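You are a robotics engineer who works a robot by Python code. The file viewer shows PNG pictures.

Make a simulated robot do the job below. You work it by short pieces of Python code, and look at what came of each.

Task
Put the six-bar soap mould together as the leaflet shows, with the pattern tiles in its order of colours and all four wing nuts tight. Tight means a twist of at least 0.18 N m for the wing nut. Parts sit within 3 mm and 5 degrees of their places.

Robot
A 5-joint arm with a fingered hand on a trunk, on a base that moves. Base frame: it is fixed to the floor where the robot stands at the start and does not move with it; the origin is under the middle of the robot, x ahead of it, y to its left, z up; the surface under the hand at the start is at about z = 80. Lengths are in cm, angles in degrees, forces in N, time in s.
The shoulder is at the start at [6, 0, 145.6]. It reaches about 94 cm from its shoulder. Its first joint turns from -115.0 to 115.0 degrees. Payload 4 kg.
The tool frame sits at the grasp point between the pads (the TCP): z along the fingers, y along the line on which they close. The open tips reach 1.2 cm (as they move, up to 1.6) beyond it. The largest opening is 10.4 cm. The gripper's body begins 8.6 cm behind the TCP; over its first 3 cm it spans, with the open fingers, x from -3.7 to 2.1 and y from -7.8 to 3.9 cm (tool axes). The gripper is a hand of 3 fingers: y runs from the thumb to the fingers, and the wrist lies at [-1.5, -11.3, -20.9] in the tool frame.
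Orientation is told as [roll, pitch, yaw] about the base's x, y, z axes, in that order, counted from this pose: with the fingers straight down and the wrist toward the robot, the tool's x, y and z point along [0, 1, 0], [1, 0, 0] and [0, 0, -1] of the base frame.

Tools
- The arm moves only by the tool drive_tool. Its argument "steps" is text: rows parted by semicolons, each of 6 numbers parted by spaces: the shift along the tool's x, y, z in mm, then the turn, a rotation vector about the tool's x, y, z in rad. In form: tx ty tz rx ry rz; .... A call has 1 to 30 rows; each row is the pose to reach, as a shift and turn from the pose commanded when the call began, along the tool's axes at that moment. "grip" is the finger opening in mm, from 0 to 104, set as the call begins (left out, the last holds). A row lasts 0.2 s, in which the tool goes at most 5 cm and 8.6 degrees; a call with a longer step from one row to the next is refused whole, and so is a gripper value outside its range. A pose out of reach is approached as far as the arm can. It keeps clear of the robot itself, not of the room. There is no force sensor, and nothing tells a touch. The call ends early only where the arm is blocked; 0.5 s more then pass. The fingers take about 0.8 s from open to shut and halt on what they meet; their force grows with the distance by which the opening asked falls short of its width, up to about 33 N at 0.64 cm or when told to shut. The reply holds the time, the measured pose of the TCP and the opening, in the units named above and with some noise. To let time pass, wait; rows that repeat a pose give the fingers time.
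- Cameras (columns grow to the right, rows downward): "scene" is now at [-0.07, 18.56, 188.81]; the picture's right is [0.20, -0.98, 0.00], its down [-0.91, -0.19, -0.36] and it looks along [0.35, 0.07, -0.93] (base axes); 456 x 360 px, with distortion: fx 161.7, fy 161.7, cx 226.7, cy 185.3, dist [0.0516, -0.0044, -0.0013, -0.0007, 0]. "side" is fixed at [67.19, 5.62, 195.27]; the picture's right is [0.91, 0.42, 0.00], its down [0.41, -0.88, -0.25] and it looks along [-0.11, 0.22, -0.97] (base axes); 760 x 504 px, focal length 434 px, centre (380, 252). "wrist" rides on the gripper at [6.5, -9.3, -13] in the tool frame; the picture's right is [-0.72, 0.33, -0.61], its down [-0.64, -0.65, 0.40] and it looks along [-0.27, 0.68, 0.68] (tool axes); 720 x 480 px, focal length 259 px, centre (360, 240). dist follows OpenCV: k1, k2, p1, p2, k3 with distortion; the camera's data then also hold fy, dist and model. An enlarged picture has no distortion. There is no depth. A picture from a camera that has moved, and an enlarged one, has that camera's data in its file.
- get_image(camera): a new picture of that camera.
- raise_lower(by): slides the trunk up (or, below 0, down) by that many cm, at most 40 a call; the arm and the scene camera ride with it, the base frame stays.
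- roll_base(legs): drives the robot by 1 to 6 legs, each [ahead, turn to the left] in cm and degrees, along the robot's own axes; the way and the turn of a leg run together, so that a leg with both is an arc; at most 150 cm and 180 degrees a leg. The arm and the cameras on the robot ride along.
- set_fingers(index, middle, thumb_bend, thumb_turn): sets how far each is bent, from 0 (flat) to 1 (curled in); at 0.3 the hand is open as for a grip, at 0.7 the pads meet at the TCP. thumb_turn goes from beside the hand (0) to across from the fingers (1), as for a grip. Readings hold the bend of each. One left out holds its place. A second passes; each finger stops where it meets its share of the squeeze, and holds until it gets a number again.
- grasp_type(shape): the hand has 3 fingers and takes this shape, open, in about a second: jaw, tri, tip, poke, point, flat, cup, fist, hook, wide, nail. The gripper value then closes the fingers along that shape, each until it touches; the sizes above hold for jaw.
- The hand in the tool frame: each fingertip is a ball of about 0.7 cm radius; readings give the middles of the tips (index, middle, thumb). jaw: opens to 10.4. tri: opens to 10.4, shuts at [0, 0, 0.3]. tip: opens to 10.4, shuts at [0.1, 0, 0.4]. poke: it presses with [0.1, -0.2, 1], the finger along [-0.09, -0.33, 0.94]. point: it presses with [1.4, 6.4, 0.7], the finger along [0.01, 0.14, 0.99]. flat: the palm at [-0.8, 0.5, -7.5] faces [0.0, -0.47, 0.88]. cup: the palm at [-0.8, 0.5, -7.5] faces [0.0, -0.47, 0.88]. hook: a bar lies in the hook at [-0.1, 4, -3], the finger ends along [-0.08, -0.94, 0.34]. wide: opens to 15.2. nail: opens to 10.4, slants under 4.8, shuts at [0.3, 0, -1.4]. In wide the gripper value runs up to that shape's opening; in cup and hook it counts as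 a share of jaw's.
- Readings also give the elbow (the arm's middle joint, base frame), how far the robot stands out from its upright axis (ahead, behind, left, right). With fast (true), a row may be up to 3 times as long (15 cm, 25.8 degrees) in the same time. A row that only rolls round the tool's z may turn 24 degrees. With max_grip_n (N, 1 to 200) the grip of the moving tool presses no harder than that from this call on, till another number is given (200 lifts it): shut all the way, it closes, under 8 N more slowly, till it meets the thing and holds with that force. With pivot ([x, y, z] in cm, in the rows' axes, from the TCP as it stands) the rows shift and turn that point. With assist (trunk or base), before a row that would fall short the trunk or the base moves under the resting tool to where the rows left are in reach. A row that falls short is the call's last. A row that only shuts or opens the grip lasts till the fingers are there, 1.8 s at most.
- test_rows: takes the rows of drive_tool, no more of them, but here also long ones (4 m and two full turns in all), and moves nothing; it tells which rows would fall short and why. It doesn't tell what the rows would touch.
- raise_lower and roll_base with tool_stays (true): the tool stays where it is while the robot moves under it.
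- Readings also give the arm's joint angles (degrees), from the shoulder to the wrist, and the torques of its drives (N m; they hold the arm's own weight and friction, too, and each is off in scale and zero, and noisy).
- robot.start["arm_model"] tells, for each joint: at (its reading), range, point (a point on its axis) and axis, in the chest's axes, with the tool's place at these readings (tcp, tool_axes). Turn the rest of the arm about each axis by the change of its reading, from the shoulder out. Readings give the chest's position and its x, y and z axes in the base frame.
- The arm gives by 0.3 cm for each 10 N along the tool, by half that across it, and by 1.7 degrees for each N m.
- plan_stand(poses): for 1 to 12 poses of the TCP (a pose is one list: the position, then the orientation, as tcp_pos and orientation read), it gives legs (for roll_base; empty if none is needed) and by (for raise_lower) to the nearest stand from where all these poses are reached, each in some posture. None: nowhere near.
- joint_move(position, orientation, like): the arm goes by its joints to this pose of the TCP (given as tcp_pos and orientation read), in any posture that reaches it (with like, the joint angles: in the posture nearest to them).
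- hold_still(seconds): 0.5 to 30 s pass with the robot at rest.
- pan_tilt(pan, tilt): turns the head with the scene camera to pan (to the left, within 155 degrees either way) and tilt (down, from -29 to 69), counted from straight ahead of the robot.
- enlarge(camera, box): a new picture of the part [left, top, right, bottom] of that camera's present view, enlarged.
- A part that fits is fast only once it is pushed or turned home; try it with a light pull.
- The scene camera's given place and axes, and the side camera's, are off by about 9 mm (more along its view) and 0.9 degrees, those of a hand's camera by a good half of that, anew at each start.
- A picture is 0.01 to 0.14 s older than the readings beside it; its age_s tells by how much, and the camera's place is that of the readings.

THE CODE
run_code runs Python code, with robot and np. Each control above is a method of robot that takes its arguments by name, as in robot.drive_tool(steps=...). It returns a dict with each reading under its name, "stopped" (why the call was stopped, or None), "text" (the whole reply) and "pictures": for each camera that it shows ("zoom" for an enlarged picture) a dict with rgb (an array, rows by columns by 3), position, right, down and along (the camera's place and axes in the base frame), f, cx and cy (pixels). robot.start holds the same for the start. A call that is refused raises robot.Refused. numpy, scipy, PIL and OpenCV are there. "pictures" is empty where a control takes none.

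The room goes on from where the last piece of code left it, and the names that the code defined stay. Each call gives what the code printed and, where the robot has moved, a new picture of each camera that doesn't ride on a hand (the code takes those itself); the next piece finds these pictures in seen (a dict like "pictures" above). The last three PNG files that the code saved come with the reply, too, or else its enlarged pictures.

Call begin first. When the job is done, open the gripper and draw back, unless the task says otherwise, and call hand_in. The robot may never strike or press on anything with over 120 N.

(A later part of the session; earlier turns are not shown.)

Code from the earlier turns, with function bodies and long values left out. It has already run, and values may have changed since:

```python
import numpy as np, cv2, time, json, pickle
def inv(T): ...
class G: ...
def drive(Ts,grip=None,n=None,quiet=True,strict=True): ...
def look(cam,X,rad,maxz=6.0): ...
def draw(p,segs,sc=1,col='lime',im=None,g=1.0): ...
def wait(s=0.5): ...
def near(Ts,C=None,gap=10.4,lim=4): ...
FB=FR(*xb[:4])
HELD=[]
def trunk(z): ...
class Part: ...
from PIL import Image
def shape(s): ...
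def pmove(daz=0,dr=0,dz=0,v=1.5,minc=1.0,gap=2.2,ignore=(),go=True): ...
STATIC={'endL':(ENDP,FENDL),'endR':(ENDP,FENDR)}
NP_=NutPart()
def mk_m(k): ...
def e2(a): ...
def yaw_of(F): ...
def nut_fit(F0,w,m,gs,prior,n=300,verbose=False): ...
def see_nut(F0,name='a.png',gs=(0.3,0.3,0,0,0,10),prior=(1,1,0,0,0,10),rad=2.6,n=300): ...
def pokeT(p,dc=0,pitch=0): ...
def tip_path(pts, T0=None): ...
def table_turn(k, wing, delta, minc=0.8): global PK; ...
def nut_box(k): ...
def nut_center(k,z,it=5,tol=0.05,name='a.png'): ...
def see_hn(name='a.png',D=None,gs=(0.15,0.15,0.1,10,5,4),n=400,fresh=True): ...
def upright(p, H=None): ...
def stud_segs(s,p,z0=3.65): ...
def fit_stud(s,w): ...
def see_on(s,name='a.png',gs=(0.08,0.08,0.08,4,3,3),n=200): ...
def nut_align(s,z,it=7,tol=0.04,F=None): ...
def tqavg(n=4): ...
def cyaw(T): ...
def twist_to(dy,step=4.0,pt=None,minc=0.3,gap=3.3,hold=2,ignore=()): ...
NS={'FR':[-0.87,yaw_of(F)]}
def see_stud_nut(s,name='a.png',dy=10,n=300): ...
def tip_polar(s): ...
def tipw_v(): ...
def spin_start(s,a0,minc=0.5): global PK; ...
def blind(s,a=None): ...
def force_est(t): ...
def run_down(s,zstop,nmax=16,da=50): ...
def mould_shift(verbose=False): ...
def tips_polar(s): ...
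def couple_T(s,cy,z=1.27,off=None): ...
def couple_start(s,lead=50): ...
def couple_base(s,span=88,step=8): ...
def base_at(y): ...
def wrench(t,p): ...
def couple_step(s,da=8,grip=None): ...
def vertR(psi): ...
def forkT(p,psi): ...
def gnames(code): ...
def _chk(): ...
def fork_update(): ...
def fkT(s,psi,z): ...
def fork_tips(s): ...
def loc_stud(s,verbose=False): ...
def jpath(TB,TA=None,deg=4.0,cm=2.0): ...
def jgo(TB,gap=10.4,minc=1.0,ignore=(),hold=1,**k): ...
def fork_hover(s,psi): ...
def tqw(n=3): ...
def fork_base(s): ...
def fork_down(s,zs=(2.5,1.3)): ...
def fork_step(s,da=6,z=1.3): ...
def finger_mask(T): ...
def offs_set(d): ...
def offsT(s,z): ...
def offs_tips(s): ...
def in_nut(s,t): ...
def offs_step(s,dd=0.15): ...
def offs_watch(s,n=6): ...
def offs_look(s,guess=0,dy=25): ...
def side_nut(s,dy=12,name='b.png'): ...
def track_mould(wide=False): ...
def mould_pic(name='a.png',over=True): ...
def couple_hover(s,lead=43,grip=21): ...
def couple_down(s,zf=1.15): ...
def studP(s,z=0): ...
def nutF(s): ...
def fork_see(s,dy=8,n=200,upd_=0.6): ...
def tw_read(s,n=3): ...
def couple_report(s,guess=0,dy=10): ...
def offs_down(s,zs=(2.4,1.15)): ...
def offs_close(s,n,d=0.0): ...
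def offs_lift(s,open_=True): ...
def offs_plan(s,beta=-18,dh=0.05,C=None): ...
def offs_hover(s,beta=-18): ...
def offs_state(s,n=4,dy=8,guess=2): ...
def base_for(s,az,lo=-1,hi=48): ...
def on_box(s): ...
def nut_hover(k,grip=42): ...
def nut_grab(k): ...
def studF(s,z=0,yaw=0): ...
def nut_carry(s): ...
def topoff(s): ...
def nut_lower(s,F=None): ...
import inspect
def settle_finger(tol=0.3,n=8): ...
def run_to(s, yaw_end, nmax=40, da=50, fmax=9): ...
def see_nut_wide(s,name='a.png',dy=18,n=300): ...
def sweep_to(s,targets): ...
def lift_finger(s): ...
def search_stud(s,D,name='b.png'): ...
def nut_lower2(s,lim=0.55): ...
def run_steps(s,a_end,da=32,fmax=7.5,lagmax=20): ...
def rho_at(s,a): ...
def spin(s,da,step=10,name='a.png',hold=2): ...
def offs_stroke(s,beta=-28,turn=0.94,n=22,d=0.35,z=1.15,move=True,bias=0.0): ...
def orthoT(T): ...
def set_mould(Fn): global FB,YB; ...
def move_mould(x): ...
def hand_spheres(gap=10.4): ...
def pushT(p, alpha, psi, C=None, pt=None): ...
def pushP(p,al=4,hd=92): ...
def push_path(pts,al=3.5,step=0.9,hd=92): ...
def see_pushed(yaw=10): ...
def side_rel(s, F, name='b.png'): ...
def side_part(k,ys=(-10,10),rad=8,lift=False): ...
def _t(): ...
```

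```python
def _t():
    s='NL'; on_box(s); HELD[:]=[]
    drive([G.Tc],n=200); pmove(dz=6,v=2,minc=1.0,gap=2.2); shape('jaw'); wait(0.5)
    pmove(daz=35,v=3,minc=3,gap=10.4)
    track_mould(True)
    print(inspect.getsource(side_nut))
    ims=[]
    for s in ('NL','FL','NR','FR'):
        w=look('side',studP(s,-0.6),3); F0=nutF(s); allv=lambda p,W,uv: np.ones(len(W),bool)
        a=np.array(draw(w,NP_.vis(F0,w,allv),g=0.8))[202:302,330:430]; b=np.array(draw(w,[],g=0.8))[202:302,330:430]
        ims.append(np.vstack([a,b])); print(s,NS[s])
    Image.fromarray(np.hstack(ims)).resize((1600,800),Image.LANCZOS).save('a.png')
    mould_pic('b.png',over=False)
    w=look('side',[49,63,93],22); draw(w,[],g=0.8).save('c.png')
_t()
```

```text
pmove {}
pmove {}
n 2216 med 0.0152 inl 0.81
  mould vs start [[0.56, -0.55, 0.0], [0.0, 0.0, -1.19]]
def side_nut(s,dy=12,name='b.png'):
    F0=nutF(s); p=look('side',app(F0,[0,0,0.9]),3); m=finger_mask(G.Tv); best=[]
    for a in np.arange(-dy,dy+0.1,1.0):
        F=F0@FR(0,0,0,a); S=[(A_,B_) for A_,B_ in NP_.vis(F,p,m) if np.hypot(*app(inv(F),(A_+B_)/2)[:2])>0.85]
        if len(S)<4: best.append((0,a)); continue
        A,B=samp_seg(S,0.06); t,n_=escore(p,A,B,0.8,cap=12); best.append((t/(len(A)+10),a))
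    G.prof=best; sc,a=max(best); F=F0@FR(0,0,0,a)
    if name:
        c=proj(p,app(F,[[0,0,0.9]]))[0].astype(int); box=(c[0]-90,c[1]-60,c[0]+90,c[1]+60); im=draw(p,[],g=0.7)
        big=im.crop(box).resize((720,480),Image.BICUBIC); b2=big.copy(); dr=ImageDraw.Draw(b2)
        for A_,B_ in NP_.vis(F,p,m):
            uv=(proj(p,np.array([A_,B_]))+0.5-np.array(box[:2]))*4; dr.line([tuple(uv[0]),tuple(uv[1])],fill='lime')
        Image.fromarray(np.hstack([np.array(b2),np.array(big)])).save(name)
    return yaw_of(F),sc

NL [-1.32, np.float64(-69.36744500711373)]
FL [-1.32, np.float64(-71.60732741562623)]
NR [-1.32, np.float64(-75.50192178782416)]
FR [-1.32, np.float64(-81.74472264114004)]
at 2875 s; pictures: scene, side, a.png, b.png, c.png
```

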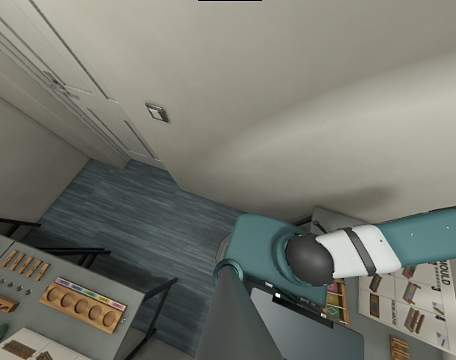

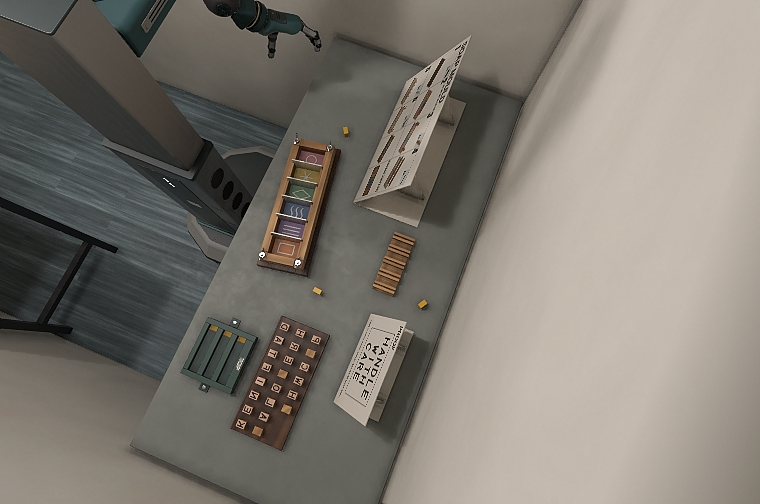

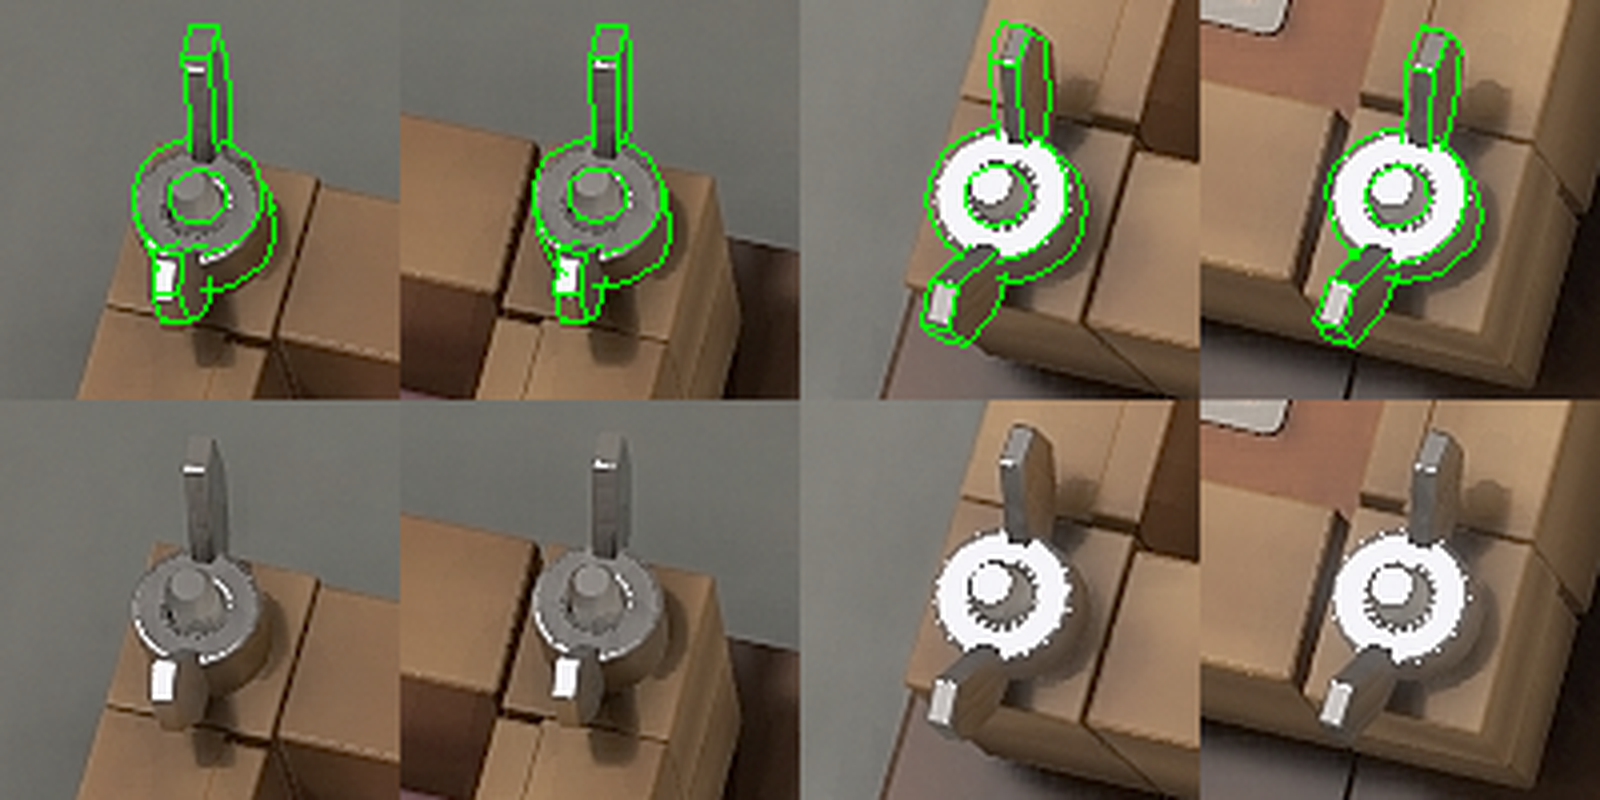

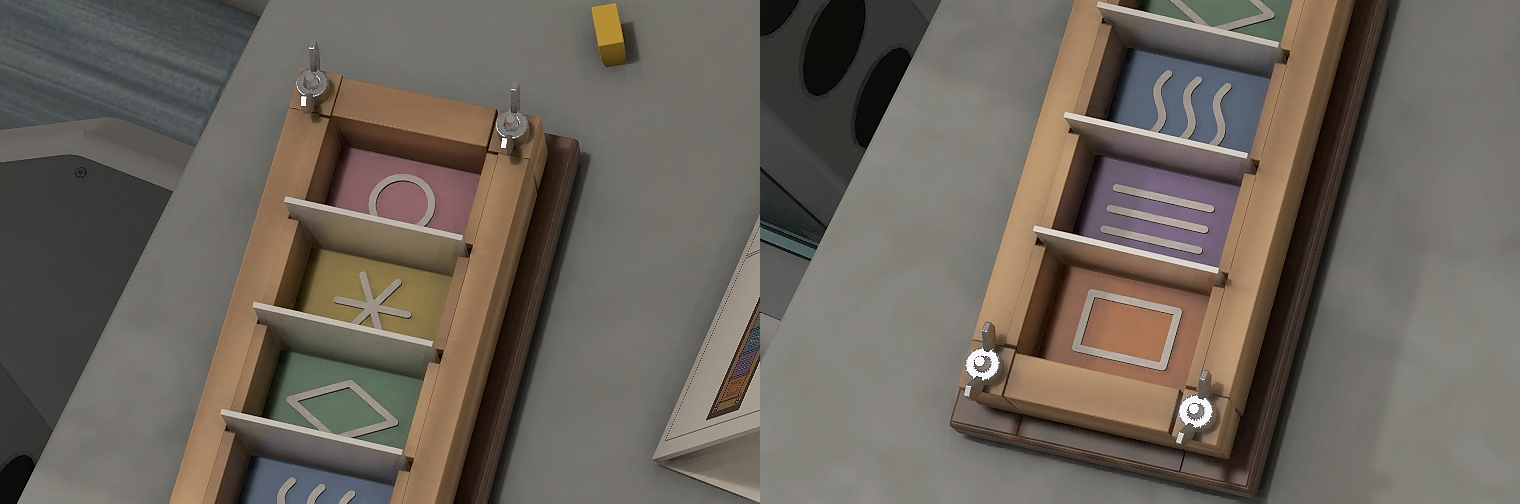

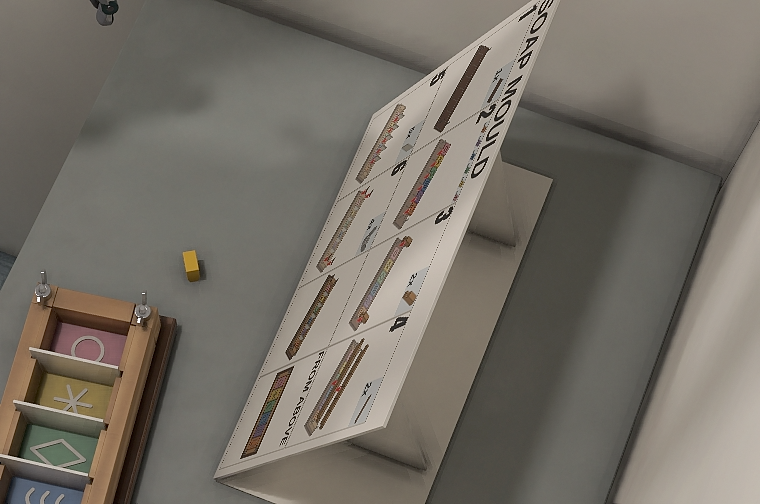

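```python
def _t():
    for k in ['endL','endR','barN','barF']+['din%d'%j for j in range(5)]:
        y=(inv(FB)@STATIC[k][1])[1,3]
        try: side_part(k,ys=(-10,10) if k.startswith('bar') else (y,),rad=8 if k.startswith('bar') else 5)
        except Exception as e: print(k,repr(e))
    r=robot.enlarge(camera='side',box=[350,155,400,205]); z=r['pictures']['zoom']['rgb']
    Image.fromarray(z).save('a.png')
    a=robot.start['pictures']['side']['rgb']; b=robot.get_image(camera='side')['pictures']['side']['rgb']
    Image.fromarray(np.hstack([a[:,100:560],b[:,100:560],(0.5*a[:,100:560]+0.5*b[:,100:560]).astype(np.uint8)])).save('b.png')
_t()
```

```text
n 106 med 0.0029 inl 0.93
endL [ 0.02 -0.1   0.07] in the mould [ 0.02 16.68  0.02] 0.12
n 158 med 0.0063 inl 0.94
endR [-0.02 -0.06  0.17] in the mould [ -0.06 -16.83   0.05] 0.02
n 491 med 0.0031 inl 0.9
barN [0.   0.   0.02] in the mould [-4.69 -0.05  0.05] -0.15
n 655 med 0.0065 inl 0.96
barF [ 0.01 -0.08 -0.  ] in the mould [ 4.84 -0.15  0.07] -0.03
n 96 med 0.0024 inl 0.93
din0 [ 0.03  0.01 -0.52] in the mould [  0.06 -10.63   0.24] -0.72
n 95 med 0.0035 inl 0.96
din1 [ 0.08  0.01 -0.4 ] in the mould [ 0.11 -5.33  0.24] -0.6
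n 100 med 0.0062 inl 0.95
din2 [-0.1   0.   -0.47] in the mould [-0.07 -0.05  0.24] -0.67
n 104 med 0.0068 inl 0.93
din3 [-0.09 -0.04 -0.37] in the mould [-0.06  5.2   0.24] -0.57
n 99 med 0.0065 inl 0.93
din4 [-0.07 -0.07 -0.35] in the mould [-0.04 10.47  0.24] -0.56
at 2875 s; pictures: a.png, b.png
```

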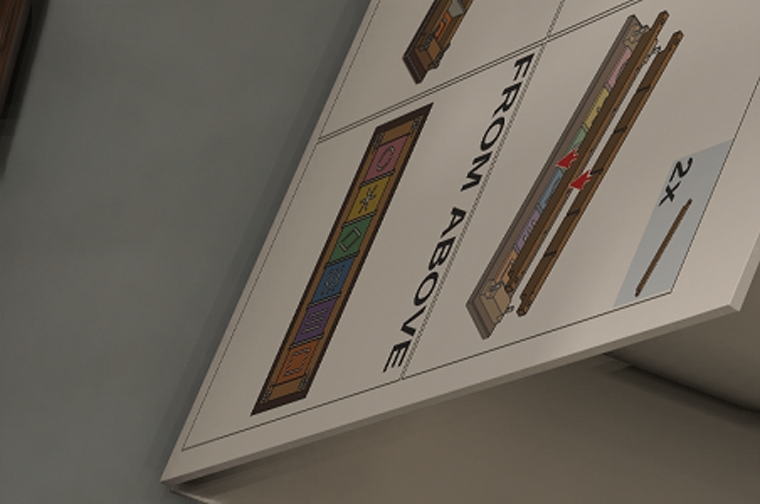

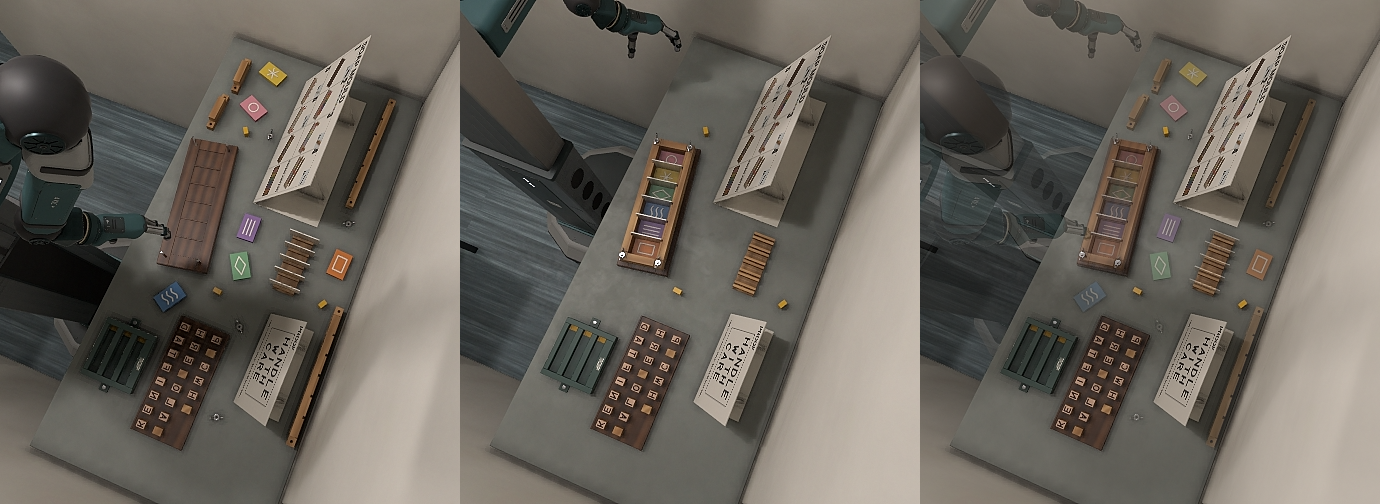

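```python
def _t():
    trunk(146); wait(3.0)
    print(G.r['tcp_pos'],G.r['finger_gap'],near([G.Tc],gap=10.4,lim=30))
    track_mould(True); mould_pic('a.png')
_t()
```

```text
[13.97, 67.27, 104.77] 10.09 {'leaf': 29.9, 'left': 15.1, 'base': 26.3, 'studNL': 23.9, 'studFL': 26.6, 'y1': 25.7, 'tiles': 28.1, 'endL': 24.4, 'barN': 24.3, 'barF': 27.0, 'din4': 28.7, 'onFL': 25.6, 'onFLh': 26.8, 'onNL': 22.9, 'onNLh': 24.1, 'table': 23.6}
n 2205 med 0.015 inl 0.8
  mould vs start [[0.56, -0.55, 0.0], [0.0, 0.0, -1.19]]
at 2879 s; pictures: scene, side, a.png
```

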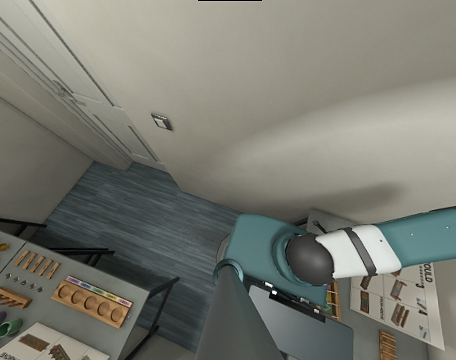

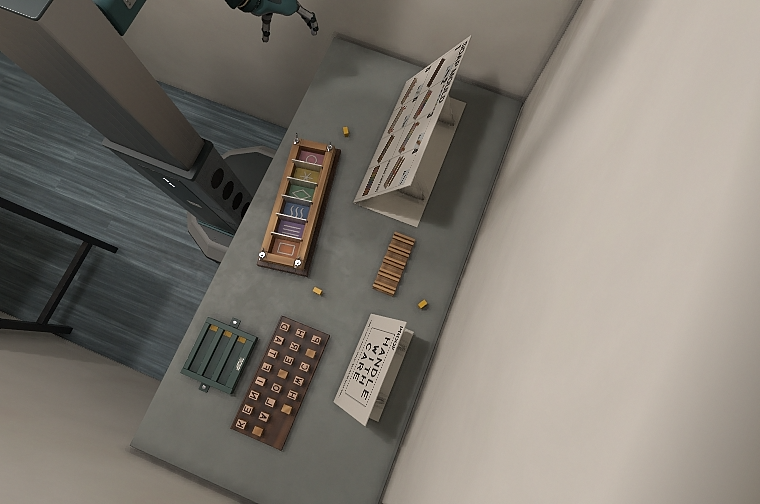

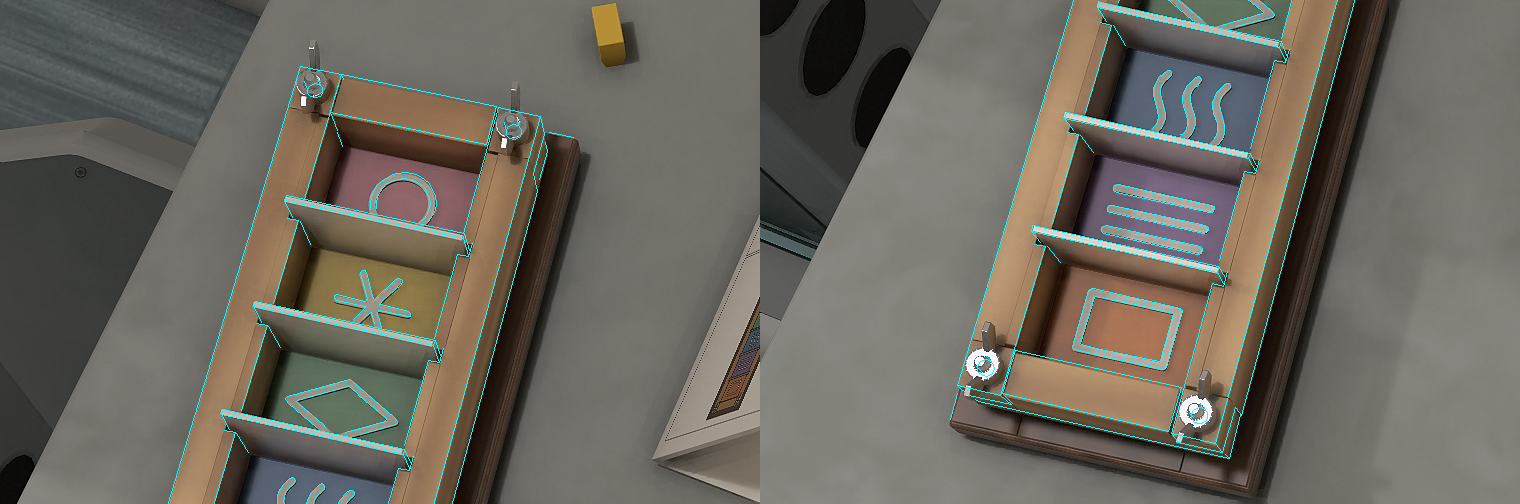

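Request:
hand_in()

```text
Handed in.
```

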